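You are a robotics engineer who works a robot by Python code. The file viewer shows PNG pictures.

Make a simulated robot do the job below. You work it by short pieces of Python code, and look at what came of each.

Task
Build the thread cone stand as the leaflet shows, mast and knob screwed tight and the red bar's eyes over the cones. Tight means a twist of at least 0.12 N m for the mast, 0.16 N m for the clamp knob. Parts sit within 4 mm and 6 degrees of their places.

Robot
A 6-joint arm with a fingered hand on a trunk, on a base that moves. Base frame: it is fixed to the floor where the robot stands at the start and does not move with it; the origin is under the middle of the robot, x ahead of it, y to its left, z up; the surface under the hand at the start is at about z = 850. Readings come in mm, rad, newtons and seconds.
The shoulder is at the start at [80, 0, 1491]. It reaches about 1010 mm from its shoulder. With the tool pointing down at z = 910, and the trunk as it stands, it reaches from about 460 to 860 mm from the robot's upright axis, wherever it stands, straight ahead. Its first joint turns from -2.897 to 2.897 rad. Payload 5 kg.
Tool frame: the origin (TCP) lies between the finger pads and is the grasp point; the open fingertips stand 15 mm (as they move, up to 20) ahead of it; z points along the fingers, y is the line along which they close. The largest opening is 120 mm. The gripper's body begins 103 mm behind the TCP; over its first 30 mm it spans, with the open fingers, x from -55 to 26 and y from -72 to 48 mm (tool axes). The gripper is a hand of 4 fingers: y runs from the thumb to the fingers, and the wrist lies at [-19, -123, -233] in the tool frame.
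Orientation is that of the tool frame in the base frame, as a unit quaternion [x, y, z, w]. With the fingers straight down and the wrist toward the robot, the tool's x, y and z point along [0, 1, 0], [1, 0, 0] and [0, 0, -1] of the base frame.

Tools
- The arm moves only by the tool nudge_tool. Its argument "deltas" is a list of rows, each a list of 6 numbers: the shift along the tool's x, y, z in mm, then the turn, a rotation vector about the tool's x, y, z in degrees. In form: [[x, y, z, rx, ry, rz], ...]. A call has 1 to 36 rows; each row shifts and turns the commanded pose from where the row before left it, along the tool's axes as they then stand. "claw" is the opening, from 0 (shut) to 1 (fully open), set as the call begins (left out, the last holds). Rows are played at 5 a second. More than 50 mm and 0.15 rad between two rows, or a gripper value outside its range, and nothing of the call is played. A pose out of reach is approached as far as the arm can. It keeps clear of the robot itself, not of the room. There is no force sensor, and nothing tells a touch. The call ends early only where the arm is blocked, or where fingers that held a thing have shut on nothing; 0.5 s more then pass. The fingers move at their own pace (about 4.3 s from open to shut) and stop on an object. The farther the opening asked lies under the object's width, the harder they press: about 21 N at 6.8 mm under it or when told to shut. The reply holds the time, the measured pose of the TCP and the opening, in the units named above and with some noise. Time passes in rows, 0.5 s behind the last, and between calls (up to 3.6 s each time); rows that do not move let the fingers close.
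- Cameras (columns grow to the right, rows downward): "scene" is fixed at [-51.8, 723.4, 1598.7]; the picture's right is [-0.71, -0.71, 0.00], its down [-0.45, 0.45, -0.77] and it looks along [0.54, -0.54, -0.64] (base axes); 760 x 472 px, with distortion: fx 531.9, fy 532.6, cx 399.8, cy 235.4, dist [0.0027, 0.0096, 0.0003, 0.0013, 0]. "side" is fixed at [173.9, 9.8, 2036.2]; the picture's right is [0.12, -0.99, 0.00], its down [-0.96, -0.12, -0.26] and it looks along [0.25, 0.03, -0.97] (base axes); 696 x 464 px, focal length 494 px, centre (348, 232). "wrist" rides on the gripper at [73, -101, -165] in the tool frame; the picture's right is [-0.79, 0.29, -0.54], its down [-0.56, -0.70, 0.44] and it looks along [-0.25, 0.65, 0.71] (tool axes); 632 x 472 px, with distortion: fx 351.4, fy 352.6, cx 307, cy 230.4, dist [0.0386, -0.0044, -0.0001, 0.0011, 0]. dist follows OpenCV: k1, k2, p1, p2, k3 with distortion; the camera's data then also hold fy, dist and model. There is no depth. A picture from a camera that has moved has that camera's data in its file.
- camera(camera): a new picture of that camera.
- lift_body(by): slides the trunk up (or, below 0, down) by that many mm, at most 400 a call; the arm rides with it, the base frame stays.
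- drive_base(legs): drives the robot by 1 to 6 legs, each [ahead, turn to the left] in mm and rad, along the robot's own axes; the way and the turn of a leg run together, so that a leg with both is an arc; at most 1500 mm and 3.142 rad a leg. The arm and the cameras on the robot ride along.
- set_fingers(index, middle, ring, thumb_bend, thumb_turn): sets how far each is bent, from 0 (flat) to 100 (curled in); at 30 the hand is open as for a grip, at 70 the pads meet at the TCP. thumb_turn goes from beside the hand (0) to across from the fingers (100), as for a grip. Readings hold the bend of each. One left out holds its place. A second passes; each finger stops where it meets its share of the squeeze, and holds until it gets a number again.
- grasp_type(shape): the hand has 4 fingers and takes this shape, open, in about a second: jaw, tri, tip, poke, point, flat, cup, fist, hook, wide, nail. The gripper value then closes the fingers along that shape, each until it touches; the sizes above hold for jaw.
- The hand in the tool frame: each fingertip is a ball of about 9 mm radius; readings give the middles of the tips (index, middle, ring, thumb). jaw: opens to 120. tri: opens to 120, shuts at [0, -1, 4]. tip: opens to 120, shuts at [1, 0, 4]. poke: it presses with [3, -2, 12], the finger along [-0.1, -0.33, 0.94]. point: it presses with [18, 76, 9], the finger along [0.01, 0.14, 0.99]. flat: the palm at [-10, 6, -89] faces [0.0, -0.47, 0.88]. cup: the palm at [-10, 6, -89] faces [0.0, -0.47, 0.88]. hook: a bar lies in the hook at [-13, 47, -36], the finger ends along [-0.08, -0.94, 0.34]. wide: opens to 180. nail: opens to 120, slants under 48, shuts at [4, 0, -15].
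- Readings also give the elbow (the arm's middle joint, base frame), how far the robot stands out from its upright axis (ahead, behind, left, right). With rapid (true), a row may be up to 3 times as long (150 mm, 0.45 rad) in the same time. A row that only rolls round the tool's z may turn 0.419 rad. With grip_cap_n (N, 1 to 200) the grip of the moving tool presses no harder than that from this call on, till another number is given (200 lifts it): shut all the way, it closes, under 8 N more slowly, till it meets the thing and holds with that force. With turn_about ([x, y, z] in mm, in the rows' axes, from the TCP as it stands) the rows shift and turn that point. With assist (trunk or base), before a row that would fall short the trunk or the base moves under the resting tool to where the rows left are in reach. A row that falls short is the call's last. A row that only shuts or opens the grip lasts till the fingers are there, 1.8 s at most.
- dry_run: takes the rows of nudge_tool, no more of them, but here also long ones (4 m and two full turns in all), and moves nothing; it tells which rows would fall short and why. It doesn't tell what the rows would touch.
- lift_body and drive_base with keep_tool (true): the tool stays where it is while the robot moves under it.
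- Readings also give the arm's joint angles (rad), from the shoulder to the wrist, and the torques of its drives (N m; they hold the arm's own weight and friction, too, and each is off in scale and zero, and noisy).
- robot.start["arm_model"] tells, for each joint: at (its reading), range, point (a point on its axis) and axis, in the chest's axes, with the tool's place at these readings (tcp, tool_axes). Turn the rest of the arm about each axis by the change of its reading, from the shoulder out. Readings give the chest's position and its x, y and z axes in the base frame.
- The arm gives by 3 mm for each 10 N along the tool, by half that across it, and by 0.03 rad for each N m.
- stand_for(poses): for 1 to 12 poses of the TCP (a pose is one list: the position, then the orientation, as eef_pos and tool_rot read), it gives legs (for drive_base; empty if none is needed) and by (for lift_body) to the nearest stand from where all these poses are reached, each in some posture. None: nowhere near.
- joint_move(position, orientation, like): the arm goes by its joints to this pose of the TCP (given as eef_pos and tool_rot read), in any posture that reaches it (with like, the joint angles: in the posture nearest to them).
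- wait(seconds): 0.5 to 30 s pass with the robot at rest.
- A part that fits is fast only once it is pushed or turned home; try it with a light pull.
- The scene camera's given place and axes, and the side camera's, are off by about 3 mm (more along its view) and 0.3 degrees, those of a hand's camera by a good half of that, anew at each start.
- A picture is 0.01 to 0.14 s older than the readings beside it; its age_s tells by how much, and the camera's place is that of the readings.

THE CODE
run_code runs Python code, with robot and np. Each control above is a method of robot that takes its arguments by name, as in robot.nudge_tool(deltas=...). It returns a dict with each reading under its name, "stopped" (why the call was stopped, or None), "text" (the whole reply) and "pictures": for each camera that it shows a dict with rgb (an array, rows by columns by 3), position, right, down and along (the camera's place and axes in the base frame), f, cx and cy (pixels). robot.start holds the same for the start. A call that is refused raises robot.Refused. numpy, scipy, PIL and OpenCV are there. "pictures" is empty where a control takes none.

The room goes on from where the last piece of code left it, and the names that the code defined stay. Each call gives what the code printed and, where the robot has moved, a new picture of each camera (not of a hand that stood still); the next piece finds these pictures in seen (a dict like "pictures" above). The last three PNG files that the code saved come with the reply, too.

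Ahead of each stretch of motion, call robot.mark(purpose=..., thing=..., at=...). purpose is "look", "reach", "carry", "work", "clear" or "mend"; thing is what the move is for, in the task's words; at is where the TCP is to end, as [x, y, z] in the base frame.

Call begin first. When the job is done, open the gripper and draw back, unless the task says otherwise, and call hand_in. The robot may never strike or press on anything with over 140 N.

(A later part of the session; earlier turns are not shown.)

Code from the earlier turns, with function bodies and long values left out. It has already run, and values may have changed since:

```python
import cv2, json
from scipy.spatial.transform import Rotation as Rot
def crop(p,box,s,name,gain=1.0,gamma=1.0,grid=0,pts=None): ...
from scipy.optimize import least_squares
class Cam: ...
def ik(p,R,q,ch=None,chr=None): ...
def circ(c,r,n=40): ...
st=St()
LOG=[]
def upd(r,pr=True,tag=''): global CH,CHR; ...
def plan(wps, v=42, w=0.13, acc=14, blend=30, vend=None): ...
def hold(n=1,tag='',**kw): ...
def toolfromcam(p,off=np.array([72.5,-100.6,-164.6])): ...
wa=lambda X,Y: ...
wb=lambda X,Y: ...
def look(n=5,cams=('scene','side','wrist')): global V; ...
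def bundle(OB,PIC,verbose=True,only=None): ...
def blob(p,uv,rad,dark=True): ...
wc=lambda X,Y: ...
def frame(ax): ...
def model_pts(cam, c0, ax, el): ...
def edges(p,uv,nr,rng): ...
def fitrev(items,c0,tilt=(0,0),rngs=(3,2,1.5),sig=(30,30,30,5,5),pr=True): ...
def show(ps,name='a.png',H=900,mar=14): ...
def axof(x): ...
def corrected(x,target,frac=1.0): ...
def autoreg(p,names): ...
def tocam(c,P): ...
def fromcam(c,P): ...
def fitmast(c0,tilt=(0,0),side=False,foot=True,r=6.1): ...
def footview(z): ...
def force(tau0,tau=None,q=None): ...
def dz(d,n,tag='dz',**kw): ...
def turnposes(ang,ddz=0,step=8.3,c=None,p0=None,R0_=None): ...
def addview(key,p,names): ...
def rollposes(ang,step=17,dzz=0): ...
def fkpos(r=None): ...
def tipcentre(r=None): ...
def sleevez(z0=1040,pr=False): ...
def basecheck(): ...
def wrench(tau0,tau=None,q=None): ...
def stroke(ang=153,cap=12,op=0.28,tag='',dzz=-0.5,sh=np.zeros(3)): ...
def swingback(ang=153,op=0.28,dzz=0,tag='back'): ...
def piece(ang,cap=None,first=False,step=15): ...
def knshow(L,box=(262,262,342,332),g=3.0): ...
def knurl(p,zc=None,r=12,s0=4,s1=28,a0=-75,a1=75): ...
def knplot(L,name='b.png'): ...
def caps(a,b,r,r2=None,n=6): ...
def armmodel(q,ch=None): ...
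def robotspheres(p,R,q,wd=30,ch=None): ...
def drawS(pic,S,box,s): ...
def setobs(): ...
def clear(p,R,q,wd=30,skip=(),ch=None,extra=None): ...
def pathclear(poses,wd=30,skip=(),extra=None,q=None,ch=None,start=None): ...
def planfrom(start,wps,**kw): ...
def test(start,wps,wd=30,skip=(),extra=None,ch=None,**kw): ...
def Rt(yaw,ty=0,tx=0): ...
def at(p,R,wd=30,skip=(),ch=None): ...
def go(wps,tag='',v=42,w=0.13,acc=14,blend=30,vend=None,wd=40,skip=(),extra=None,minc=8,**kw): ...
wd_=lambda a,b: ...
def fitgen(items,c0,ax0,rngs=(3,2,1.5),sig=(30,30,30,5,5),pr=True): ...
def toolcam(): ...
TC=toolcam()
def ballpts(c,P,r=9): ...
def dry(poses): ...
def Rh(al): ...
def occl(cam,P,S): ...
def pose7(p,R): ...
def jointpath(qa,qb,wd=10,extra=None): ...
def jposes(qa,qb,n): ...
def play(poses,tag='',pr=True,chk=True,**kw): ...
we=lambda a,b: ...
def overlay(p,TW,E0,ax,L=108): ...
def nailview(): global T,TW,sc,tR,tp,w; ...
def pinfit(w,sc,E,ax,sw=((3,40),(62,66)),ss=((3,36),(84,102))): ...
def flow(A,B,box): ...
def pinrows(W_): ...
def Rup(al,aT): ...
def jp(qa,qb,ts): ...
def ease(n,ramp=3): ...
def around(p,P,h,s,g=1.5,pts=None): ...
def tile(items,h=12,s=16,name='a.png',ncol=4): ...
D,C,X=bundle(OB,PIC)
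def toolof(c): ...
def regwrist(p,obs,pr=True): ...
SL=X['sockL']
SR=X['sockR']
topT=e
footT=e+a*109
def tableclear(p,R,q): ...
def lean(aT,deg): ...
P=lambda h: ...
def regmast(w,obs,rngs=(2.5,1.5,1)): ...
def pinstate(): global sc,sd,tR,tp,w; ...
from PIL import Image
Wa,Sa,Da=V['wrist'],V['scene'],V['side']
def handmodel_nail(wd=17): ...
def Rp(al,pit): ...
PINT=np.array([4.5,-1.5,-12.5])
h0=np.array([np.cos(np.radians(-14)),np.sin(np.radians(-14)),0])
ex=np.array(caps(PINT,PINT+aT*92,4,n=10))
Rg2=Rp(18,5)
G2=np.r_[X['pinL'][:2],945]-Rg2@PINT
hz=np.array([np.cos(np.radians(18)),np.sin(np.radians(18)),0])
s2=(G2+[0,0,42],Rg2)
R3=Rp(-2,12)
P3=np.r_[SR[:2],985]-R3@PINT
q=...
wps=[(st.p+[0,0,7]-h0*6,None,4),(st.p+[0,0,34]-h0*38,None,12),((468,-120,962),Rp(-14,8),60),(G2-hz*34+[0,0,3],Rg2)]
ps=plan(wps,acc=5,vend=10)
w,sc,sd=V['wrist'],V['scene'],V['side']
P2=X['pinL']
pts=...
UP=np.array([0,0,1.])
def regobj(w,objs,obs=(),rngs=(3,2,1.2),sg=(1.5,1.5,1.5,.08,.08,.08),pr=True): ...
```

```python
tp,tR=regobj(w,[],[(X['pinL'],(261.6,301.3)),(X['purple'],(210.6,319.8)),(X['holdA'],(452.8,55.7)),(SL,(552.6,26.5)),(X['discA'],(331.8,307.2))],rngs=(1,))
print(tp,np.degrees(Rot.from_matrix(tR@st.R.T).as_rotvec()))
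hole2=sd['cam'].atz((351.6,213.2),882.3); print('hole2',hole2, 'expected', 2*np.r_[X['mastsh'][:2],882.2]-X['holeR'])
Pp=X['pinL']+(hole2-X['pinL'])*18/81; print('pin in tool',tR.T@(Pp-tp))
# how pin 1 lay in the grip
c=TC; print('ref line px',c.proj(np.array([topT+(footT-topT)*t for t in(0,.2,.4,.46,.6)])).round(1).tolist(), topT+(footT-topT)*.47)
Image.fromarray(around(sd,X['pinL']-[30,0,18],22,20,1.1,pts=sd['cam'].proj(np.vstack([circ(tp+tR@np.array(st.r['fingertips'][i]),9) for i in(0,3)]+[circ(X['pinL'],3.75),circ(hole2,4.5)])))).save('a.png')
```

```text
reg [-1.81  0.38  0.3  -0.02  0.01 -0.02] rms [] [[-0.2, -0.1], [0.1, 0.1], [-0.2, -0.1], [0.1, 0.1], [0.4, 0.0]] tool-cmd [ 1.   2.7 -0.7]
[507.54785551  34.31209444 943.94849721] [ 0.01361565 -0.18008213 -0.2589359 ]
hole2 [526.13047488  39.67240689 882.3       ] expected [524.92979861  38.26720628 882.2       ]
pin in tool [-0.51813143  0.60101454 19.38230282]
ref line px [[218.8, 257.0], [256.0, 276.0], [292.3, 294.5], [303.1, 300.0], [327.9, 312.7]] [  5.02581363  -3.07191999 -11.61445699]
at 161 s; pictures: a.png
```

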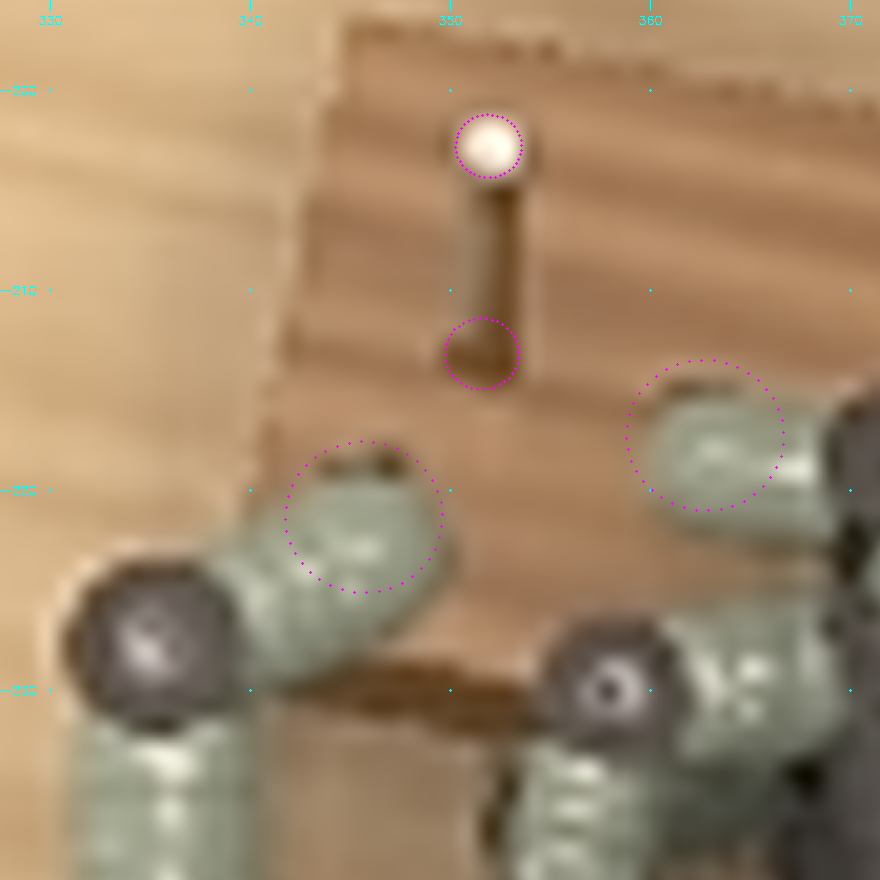

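```python
PINT=np.array([4.0,-1.0,-13.8])
d=tR@(tR.T@(Pp-tp)-PINT); print(d)
tau_free=st.tau.copy()
go([(st.p+d,None)],'around pin2',acc=7,wd=22,skip=('pinL',),minc=4); print(force(tau_free))
look(10); w,sc,sd=V['wrist'],V['scene'],V['side']
Image.fromarray(np.vstack([np.hstack([around(w,X['pinL']-[0,0,10],30,9,pts=TC.proj(np.array([topT+(footT-topT)*t for t in np.linspace(0,1,80)]))),around(w,X['purple']-[0,0,10],30,9),around(w,X['holdA']-[0,0,20],30,9)]),np.hstack([around(w,SL-[0,0,5],30,9),around(w,X['discA'],30,9),around(sd,X['pinL']-[10,0,18],15,18,1.1)])])).save('a.png')
```

```text
[32.36383848  8.62708684 -1.48233291]
clearance {'ikerr': 0.0, 'block': 8.1, 'jm': 0.95} 4 rows
around pin2 t 161.9 stop: None | cmd [538.9  40.2 943.1] yaw -72.0 err [-1.1  0.7 -1.6] rot [-0.01 -0.29 -0.33] w 22.2 ch 1561.1
    tips [[4.1, 19.6, -14.0], [-11.1, -3.4, -56.0], [-33.0, -7.4, -64.7], [3.2, -20.6, -15.9]] bend [72.0, 93.0, 95.0, 48.0, 100.0] tau [-0.01, 5.53, 0.23, 8.01, -1.37, 1.18, -0.15]
[-2.2  0.1 -0.2]
tool by cam [536.6  40.4 942.2] err [-2.3  0.2 -0.9] [-0.01 -0.19 -0.3 ]
at 162 s; pictures: scene, wrist, side, a.png
```

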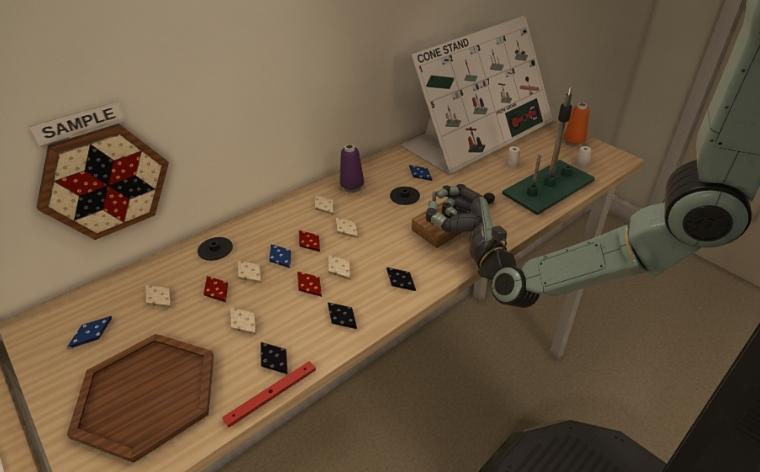

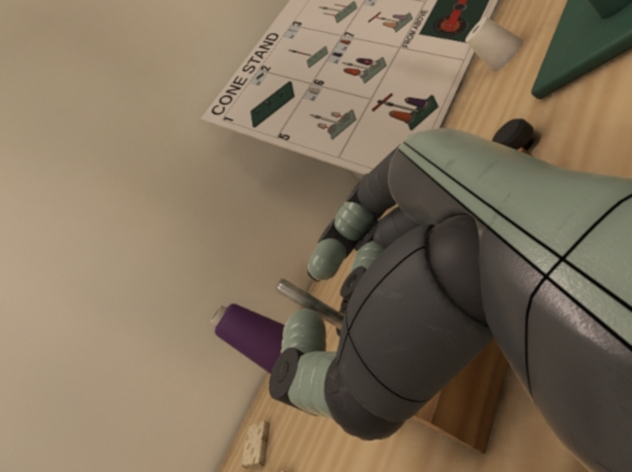

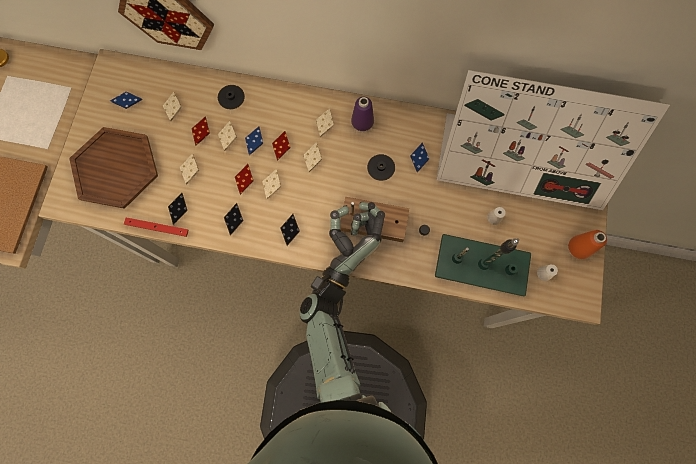

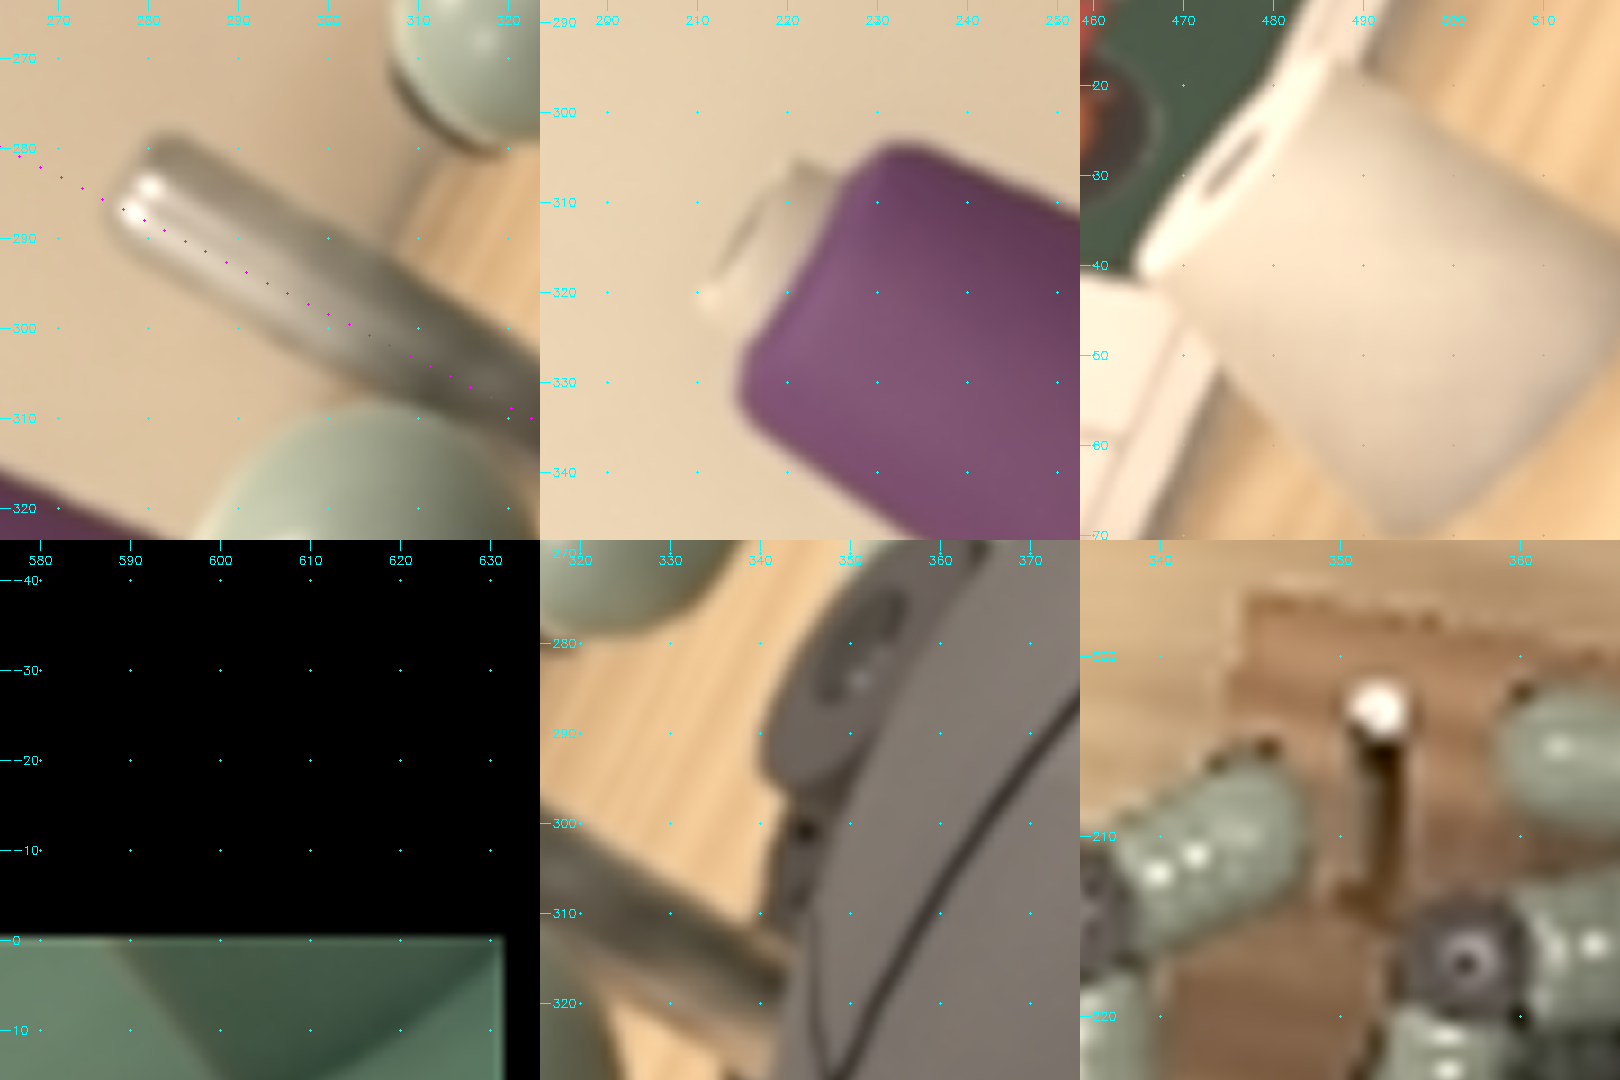

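```python
tp,tR=regobj(w,[],[(X['pinL'],(278.8,284.3)),(X['purple'],(214.8,313.8)),(X['holdA'],(475.6,29.0)),(X['discA'],(345.0,301.2))],rngs=(1,))
pt=tR.T@(Pp-tp); print('pin in tool',pt); assert -15.5<pt[2]<-12.3 and abs(pt[1]+1)<2
Wknob=w; Wp0=w
hold(2,'shut',claw=0,grip_cap_n=5); print(force(tau_free))
look(10); w,sc,sd=V['wrist'],V['scene'],V['side']; Wp1=w
ref=TC.proj(np.array([topT+(footT-topT)*t for t in np.linspace(0,1,80)]))
Image.fromarray(np.hstack([crop(Wa,(265,245,355,345),7,None,1.5,.8,10,ref),crop(w,(265,245,355,345),7,None,1.5,.8,10,ref),around(sd,X['pinL']-[10,0,18],14,25,1.1)])).save('a.png')
```

```text
reg [-0.33  0.14  1.39  0.03  0.05 -0.03] rms [] [[-0.3, 0.2], [0.1, -0.0], [-0.1, 0.1], [1.5, -2.1]] tool-cmd [ 1.   0.  -1.1]
pin in tool [  4.40628133  -3.52104711 -12.92123847]
Traceback (most recent call last):
  File "code87", line 2, in <module>
    pt=tR.T@(Pp-tp); print('pin in tool',pt); assert -15.5<pt[2]<-12.3 and abs(pt[1]+1)<2
                                                     ^^^^^^^^^^^^^^^^^^^^^^^^^^^^^^^^^^^^
AssertionError
at 162 s; pictures: none, as the robot has not moved
```

```python
Wknob=w; Wp0=w
pp=st.p+hz*1.0
play([(pp,st.R),(pp,st.R)],'shut',claw=0,grip_cap_n=5); print(force(tau_free))
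look(10); w,sc,sd=V['wrist'],V['scene'],V['side']; Wp1=w
ref=TC.proj(np.array([topT+(footT-topT)*t for t in np.linspace(0,1,80)]))
Image.fromarray(np.hstack([crop(Wa,(265,245,355,345),7,None,1.5,.8,10,ref),crop(w,(265,245,355,345),7,None,1.5,.8,10,ref),around(sd,X['pinL']-[10,0,18],14,25,1.1)])).save('a.png')
```

```text
shut t 162.7 stop: None | cmd [539.8  40.6 943.1] yaw -72.0 err [-0.4 -0.8 -1.3] rot [-0.01 -0.29 -0.33] w 8.5 ch 1561.0
    tips [[5.1, 10.3, -14.2], [-11.1, -3.4, -56.0], [-33.0, -7.4, -64.7], [3.4, -15.9, -15.9]] bend [74.0, 93.0, 95.0, 48.0, 100.0] tau [0.35, 5.26, 0.09, 8.16, -1.48, 1.21, -0.12]
[-1.9  0.3 -0.4]
tool by cam [536.8  40.3 941.3] err [-3.1 -0.2 -1.8] [-0.04 -0.25 -0.29]
at 163 s; pictures: scene, wrist, side, a.png
```

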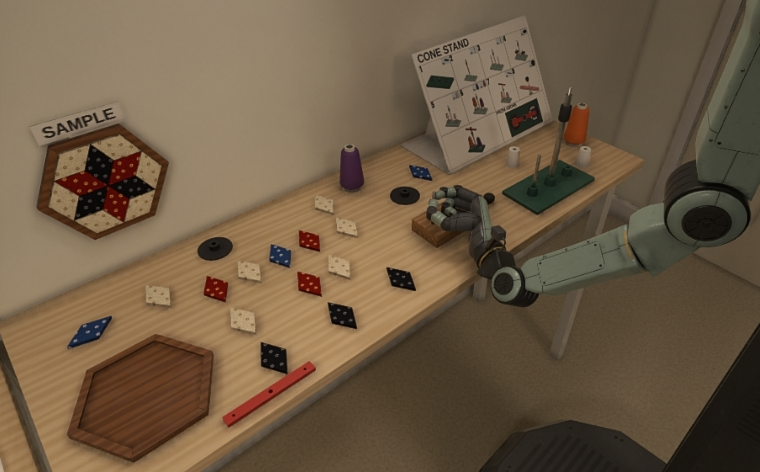

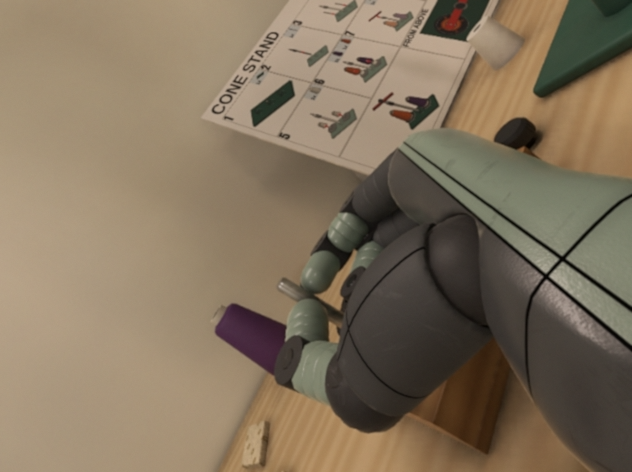

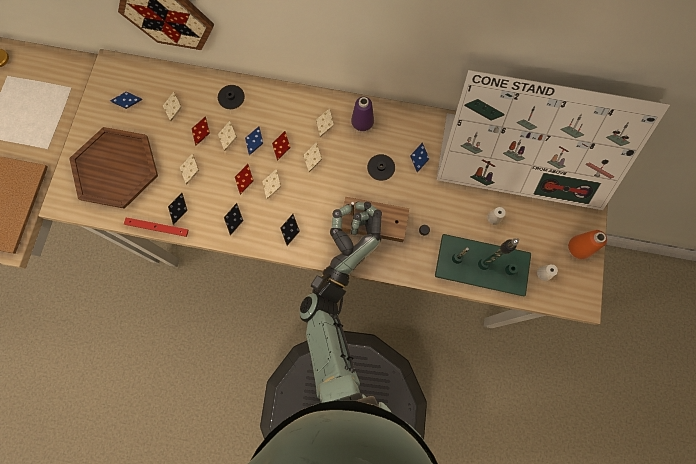

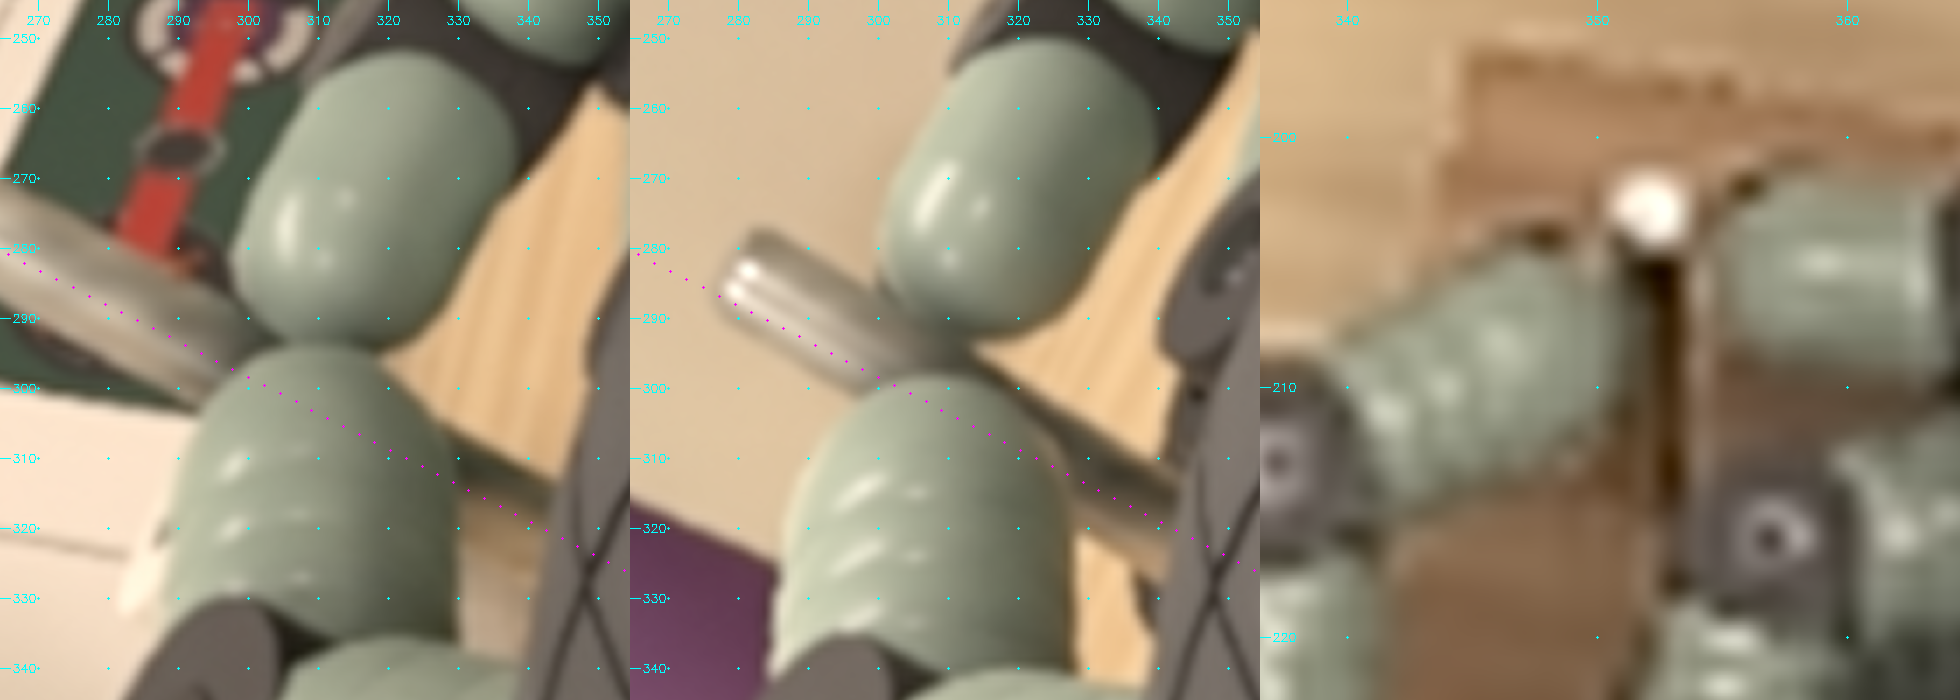

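```python
hold(3,'shut'); print(force(tau_free))
look(10); w,sc,sd=V['wrist'],V['scene'],V['side']; Wp1=w
Image.fromarray(np.hstack([crop(Wa,(265,245,355,345),7,None,1.5,.8,10,ref),crop(w,(265,245,355,345),7,None,1.5,.8,10,ref),around(sd,X['pinL']-[10,0,18],14,25,1.1)])).save('a.png')
for l in LOG[-24:]: print(l['tag'],l['r']['clock'],l['r']['gripper_width'],l['r']['fingertips'][0],l['r']['fingertips'][3])
```

```text
shut t 163.8 stop: None | cmd [539.8  40.6 943.1] yaw -72.0 err [-0.5 -0.8 -1.5] rot [-0.01 -0.29 -0.33] w 0.0 ch 1561.0
    tips [[6.0, 6.9, -14.0], [-11.5, -4.2, -63.8], [-33.5, -8.4, -72.8], [3.2, -13.8, -15.9]] bend [75.0, 98.0, 99.0, 49.0, 100.0] tau [0.4, 6.09, -0.22, 8.17, -1.51, 1.29, -0.08]
[-2.8  0.4 -0.8]
tool by cam [536.7  40.3 941.2] err [-3.2 -0.2 -1.9] [-0.03 -0.25 -0.3 ]
down 130.6 17.5 [4.2, 18.4, -15.2] [2.6, -18.9, -17.2]
touch 131.2 17.5 [4.2, 18.4, -15.2] [2.6, -18.9, -17.2]
dz 131.6 17.5 [4.2, 18.4, -15.2] [2.6, -18.9, -17.2]
touch 132.2 17.6 [5.5, 17.3, -15.3] [2.6, -18.9, -17.2]
touch 133.0 18.0 [4.3, 16.2, -14.7] [2.6, -18.9, -17.2]
shut 134.9 3.4 [6.1, 8.8, -14.8] [3.4, -13.0, -16.6]
lift 135.8 2.2 [6.2, 8.4, -15.0] [3.4, -13.0, -16.6]
 137.3 1.6 [4.9, 8.1, -14.5] [3.4, -13.0, -16.6]
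 140.3 2.2 [6.5, 8.1, -15.1] [3.4, -13.0, -16.6]
lift 142.8 2.1 [6.5, 8.1, -15.1] [3.4, -13.0, -16.6]
swing 147.7 1.5 [6.5, 8.1, -15.1] [2.9, -13.4, -15.8]
to socket 150.4 1.5 [6.5, 8.1, -15.1] [2.9, -13.4, -15.8]
lower 151.0 1.5 [6.5, 8.1, -15.1] [2.9, -13.4, -15.8]
in 152.1 1.5 [6.5, 8.1, -15.1] [2.9, -13.4, -15.8]
in 152.9 2.0 [6.5, 8.1, -15.1] [3.0, -13.0, -16.4]
in 153.7 2.2 [6.5, 8.1, -15.1] [3.0, -13.0, -16.4]
in 154.4 2.1 [6.5, 8.1, -15.1] [3.0, -13.0, -16.4]
in 155.0 2.1 [6.5, 8.1, -15.1] [3.0, -13.0, -16.4]
dz 155.9 1.5 [6.5, 8.1, -15.1] [3.0, -13.0, -16.4]
open 157.4 16.7 [3.8, 17.2, -14.0] [2.4, -18.2, -16.1]
to pin2 160.6 22.2 [4.1, 19.6, -14.0] [3.2, -20.6, -15.9]
around pin2 161.9 22.2 [4.1, 19.6, -14.0] [3.2, -20.6, -15.9]
shut 162.7 8.5 [5.1, 10.3, -14.2] [3.4, -15.9, -15.9]
shut 163.8 0.0 [6.0, 6.9, -14.0] [3.2, -13.8, -15.9]
at 164 s; pictures: scene, wrist, side, a.png
```

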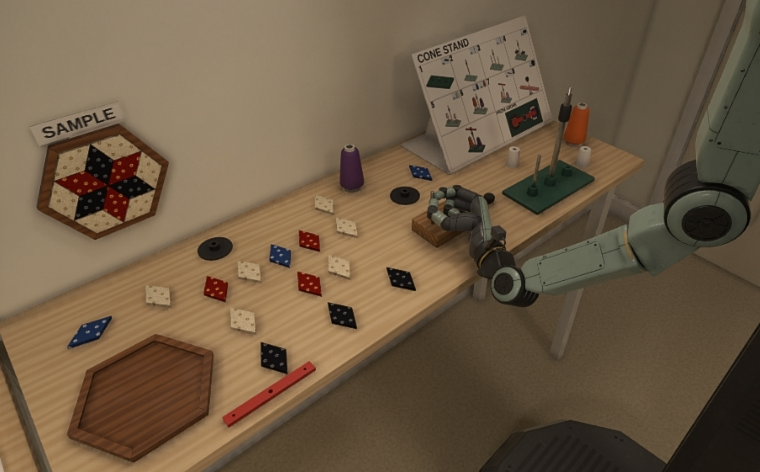

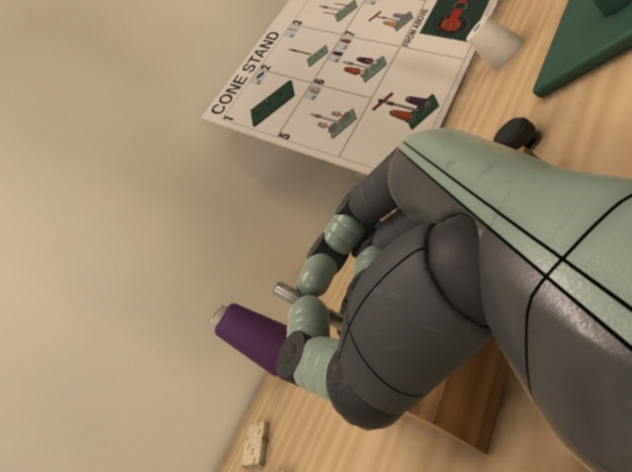

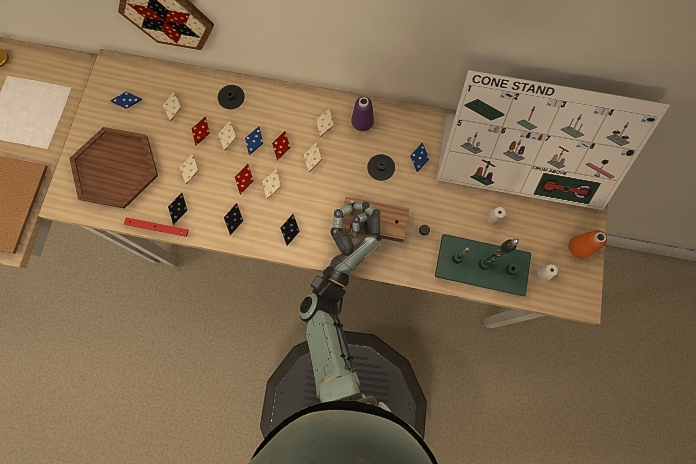

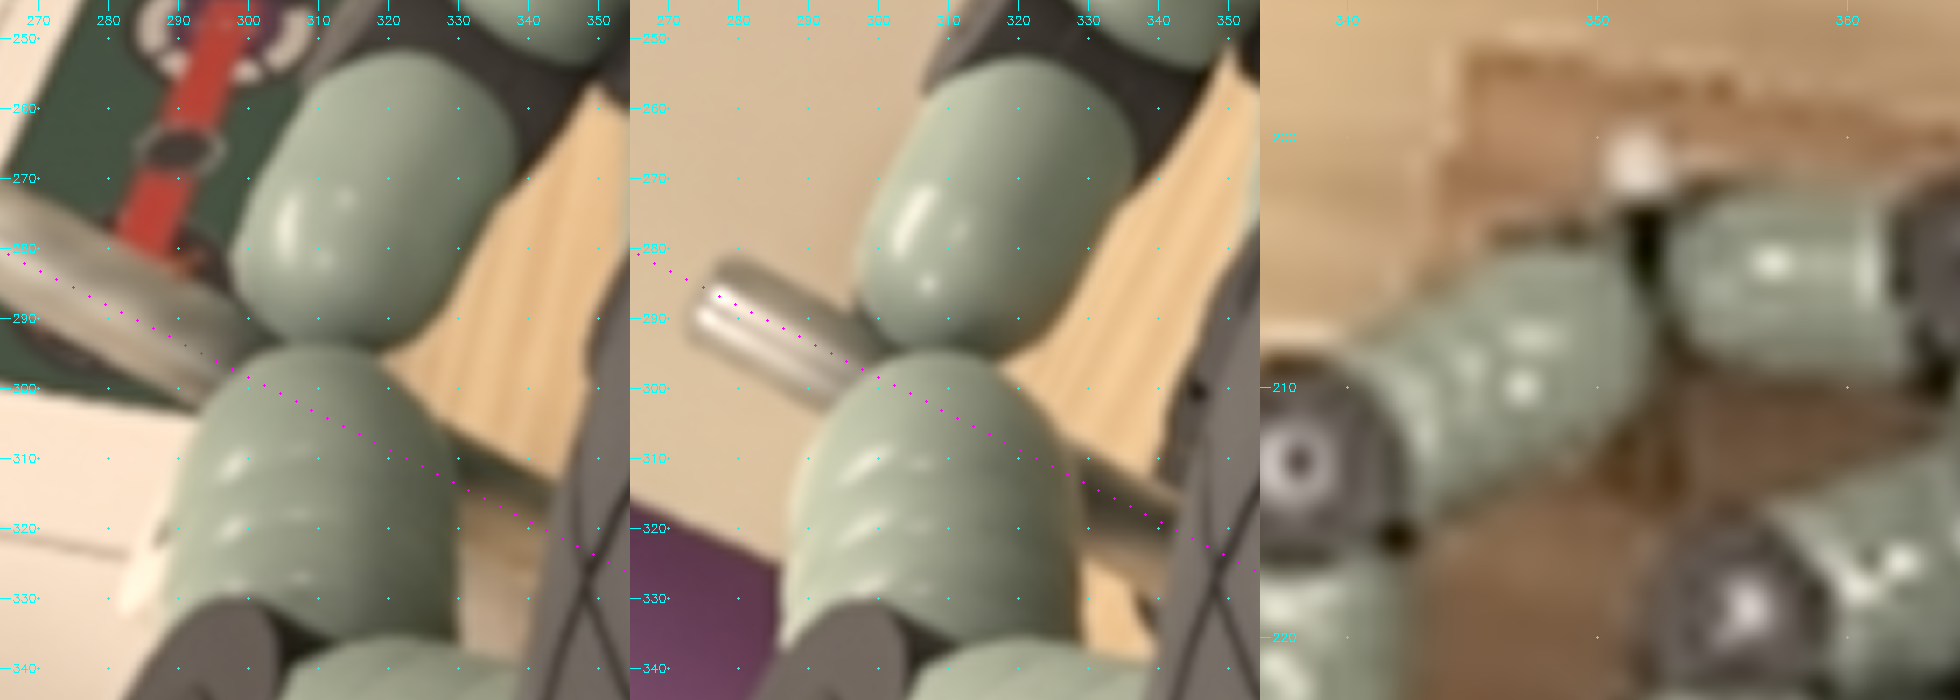

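```python
robot.mark(purpose='carry',thing='second pin to the right socket',at=[451,-357,953])
p0=st.p.copy()
play([(p0-hz*2+[0,0,2],st.R),(p0-hz*3+[0,0,7],st.R),(p0-hz*3+[0,0,12],st.R),(p0-hz*3+[0,0,16],st.R)],'lift'); print(force(tau_free))
look(10); w,sc,sd=V['wrist'],V['scene'],V['side']; Wp2=w
Image.fromarray(np.hstack([crop(Wp1,(265,245,355,345),7,None,1.5,.8,10,ref),crop(w,(265,245,355,345),7,None,1.5,.8,10,ref),around(sd,X['pinL']-[10,0,18],14,25,1.1)])).save('a.png')
```

```text
lift t 165.1 stop: None | cmd [537.   39.6 959.1] yaw -72.0 err [-0.3 -0.1 -1.3] rot [-0.04 -0.13 -0.17] w 0.0 ch 1561.0
    tips [[5.2, 6.4, -14.6], [-10.4, -3.3, -68.1], [-33.0, -6.8, -76.0], [3.2, -13.8, -15.9]] bend [75.0, 100.0, 100.0, 49.0, 100.0] tau [0.63, 4.71, 0.07, 8.83, -1.7, 1.21, -0.06]
[-1.2  0.1 -0.9]
tool by cam [536.4  38.9 958. ] err [-0.6 -0.7 -1.1] [-0.03 -0.22 -0.3 ]
at 165 s; pictures: scene, wrist, side, a.png
```

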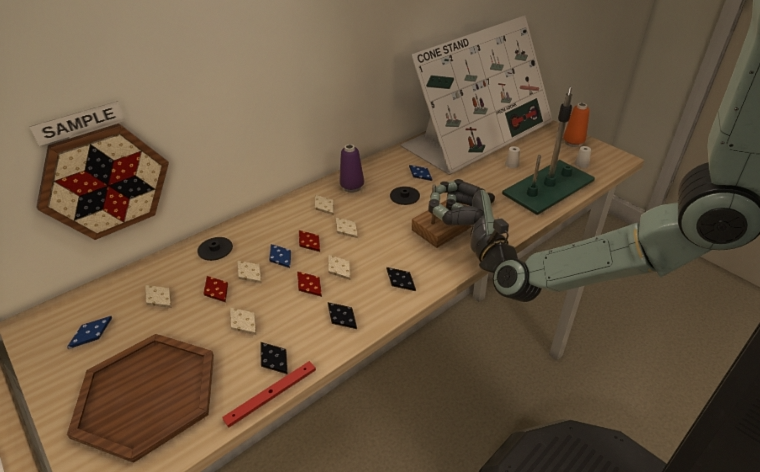

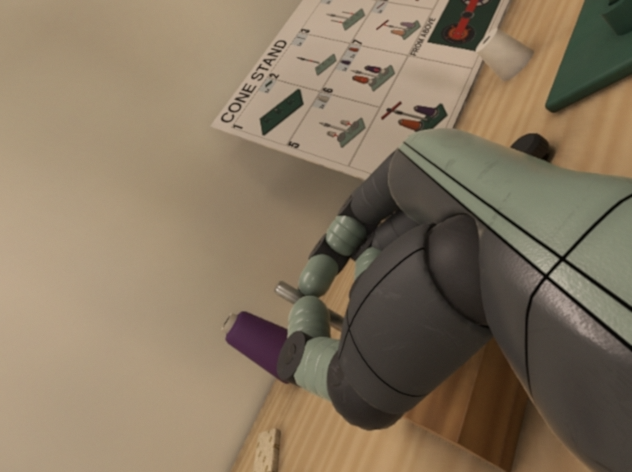

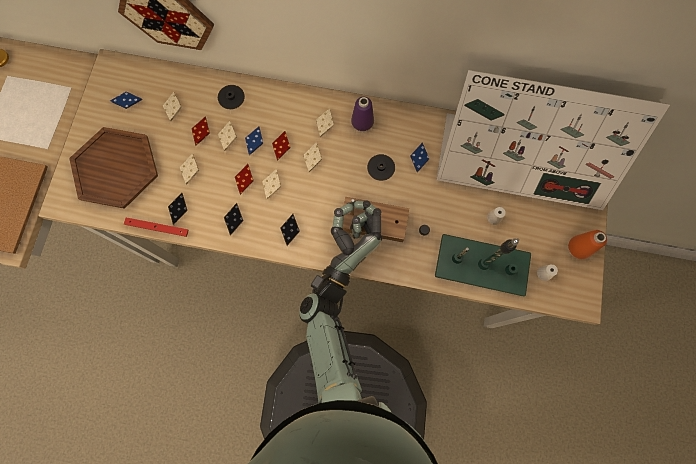

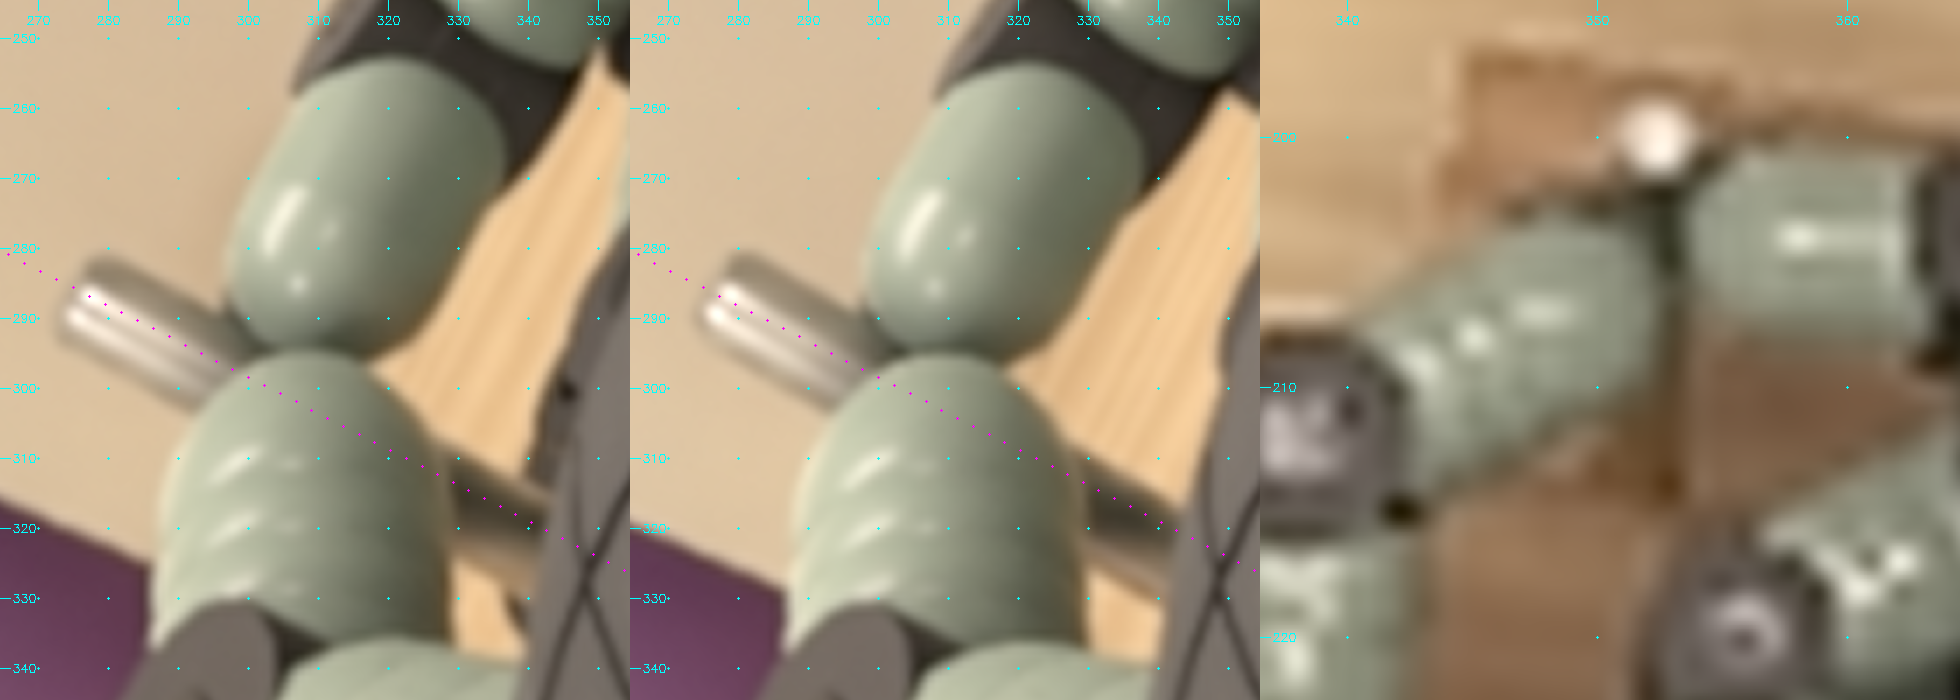

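```python
upd(robot.wait(seconds=2),True,'wait')
look(10); w,sc,sd=V['wrist'],V['scene'],V['side']; Wp3=w
df=dict(rgbf=np.clip(128+4*(w['rgbf']-Wp2['rgbf']),0,255))
Image.fromarray(np.hstack([crop(Wp2,(265,245,355,345),7,None,1.5,.8,10,ref),crop(w,(265,245,355,345),7,None,1.5,.8,10,ref),crop(df,(265,245,355,345),7,None)])).save('a.png')
def shift(p0,p1,box):
    x0,y0,x1,y1=box; a=p0['rgbf'][y0:y1,x0:x1].sum(2).astype(np.float32); b=p1['rgbf'].sum(2).astype(np.float32)
    M=cv2.findTransformECC(a,b,np.float32([[1,0,x0],[0,1,y0]]),cv2.MOTION_TRANSLATION,(3,100,1e-6),None,1)[1]; return (M[:,2]-[x0,y0]).round(2)
print(shift(Wp1,Wp2,(270,277,290,300)),shift(Wp2,w,(270,277,290,300)))
```

```text
wait t 167.1 stop: None | cmd [537.   39.6 959.1] yaw -72.0 err [-0.3 -0.  -1.3] rot [ 0.05 -0.12 -0.41] w 0.0 ch 1561.0
    tips [[5.2, 6.4, -14.6], [-10.4, -3.3, -68.1], [-33.0, -6.8, -76.0], [3.2, -13.8, -15.9]] bend [75.0, 100.0, 100.0, 49.0, 100.0] tau [0.16, 5.16, -0.02, 8.59, -1.63, 1.27, -0.12]
tool by cam [536.4  39.  958. ] err [-0.6 -0.6 -1.1] [-0.02 -0.26 -0.32]
[ 1.08 -0.31] [-0.02  0.02]
at 167 s; pictures: scene, wrist, side, a.png
```

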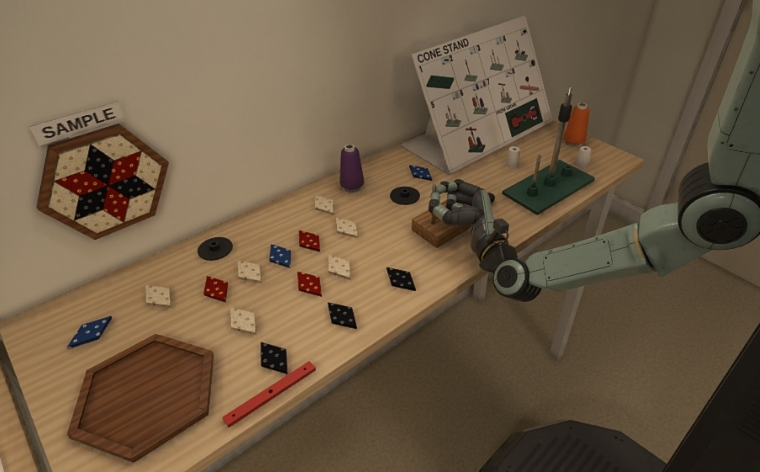

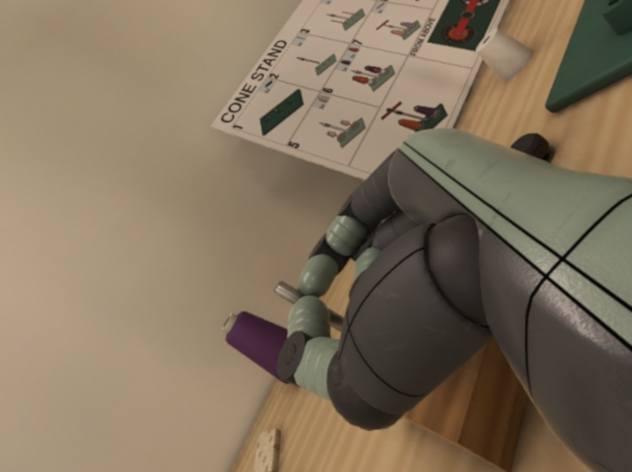

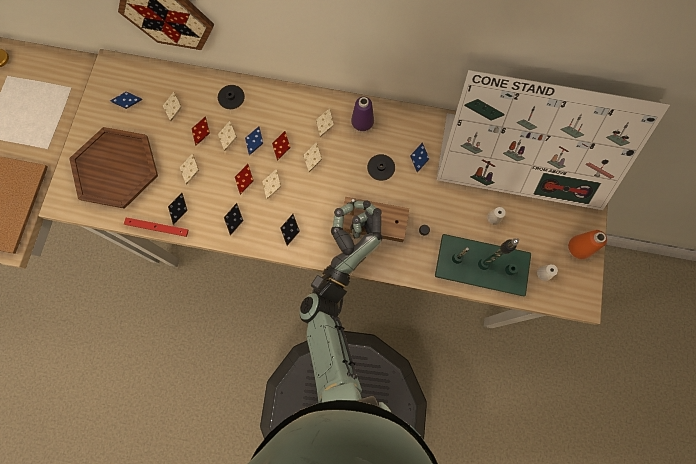

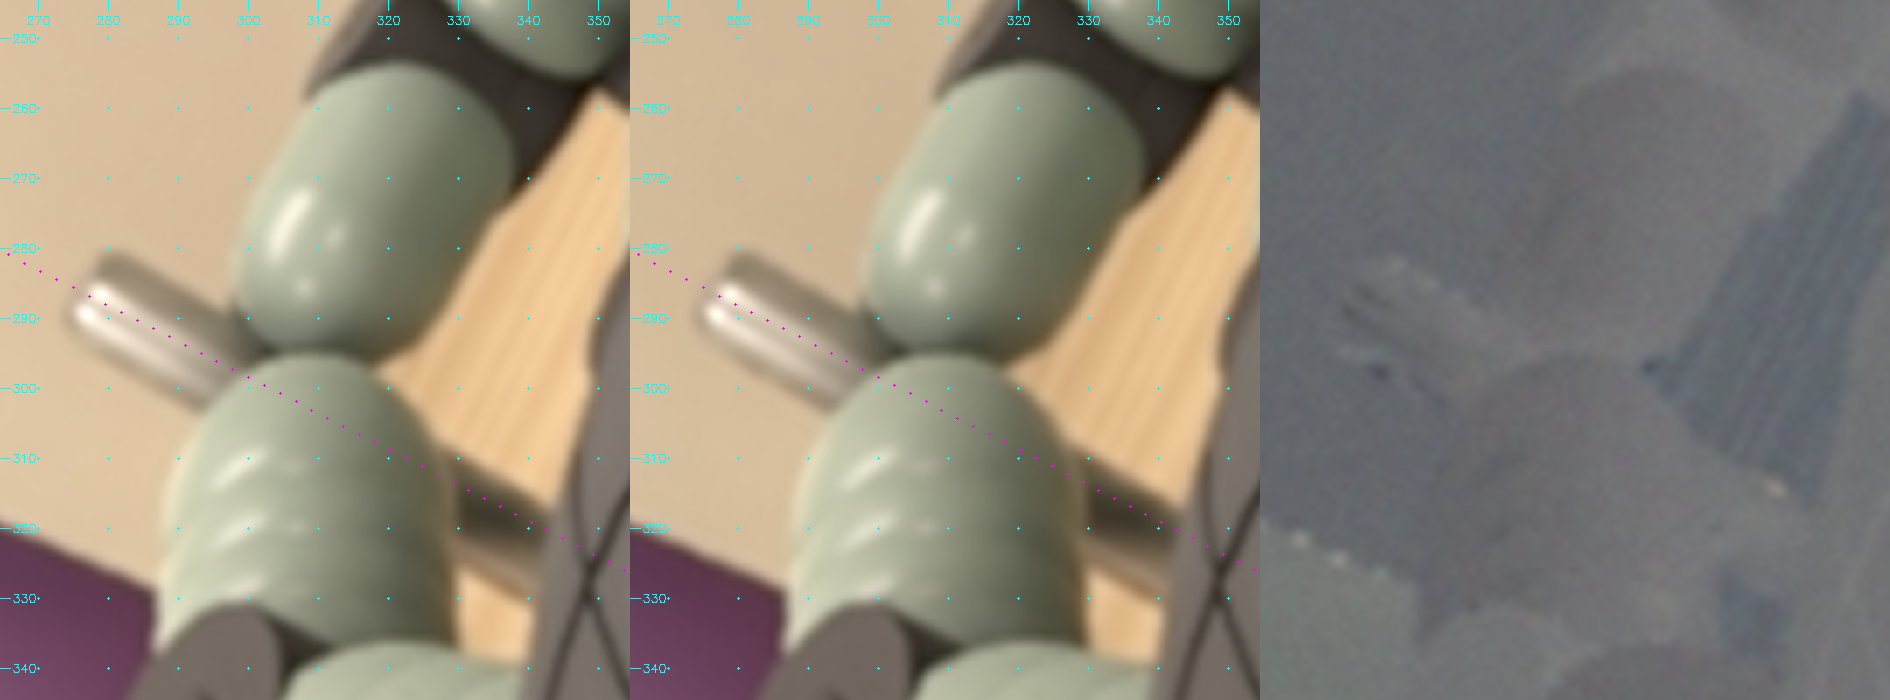

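```python
Sd3,Sc3=sd,sc
p0=st.p.copy()
play([(p0+[0,0,z],st.R) for z in(4,10,16,22,26)],'lift')
look(10); w,sc,sd=V['wrist'],V['scene'],V['side']; Wp4=w
print(shift(Wp3,w,(270,277,290,300)))
Image.fromarray(np.hstack([crop(Wp3,(265,245,355,345),7,None,1.5,.8,10,ref),crop(w,(265,245,355,345),7,None,1.5,.8,10,ref),around(sd,X['pinL']-[10,0,18],14,25,1.1)])).save('a.png')
Image.fromarray(np.hstack([crop(p,(415,170,460,230),14,None,1.3,.8,5,p['cam'].proj(np.array([np.r_[hole2[:2],z] for z in range(882,1010,4)]))) for p in(Sc3,sc)])).save('b.png')
```

```text
lift t 168.3 stop: None | cmd [537.   39.6 985.1] yaw -72.0 err [-1.1 -1.2 -2.4] rot [-0.04 -0.13 -0.33] w 0.0 ch 1561.0
    tips [[5.2, 6.4, -14.6], [-10.4, -3.3, -68.1], [-33.0, -6.8, -76.0], [3.2, -13.8, -15.9]] bend [75.0, 100.0, 100.0, 49.0, 100.0] tau [0.14, 4.63, -0.03, 9.46, -1.68, 1.06, -0.12]
tool by cam [534.3  39.7 983.3] err [-2.7  0.1 -1.9] [ 0.01 -0.17 -0.25]
[-0.35  1.27]
at 168 s; pictures: scene, wrist, side, a.png, b.png
```

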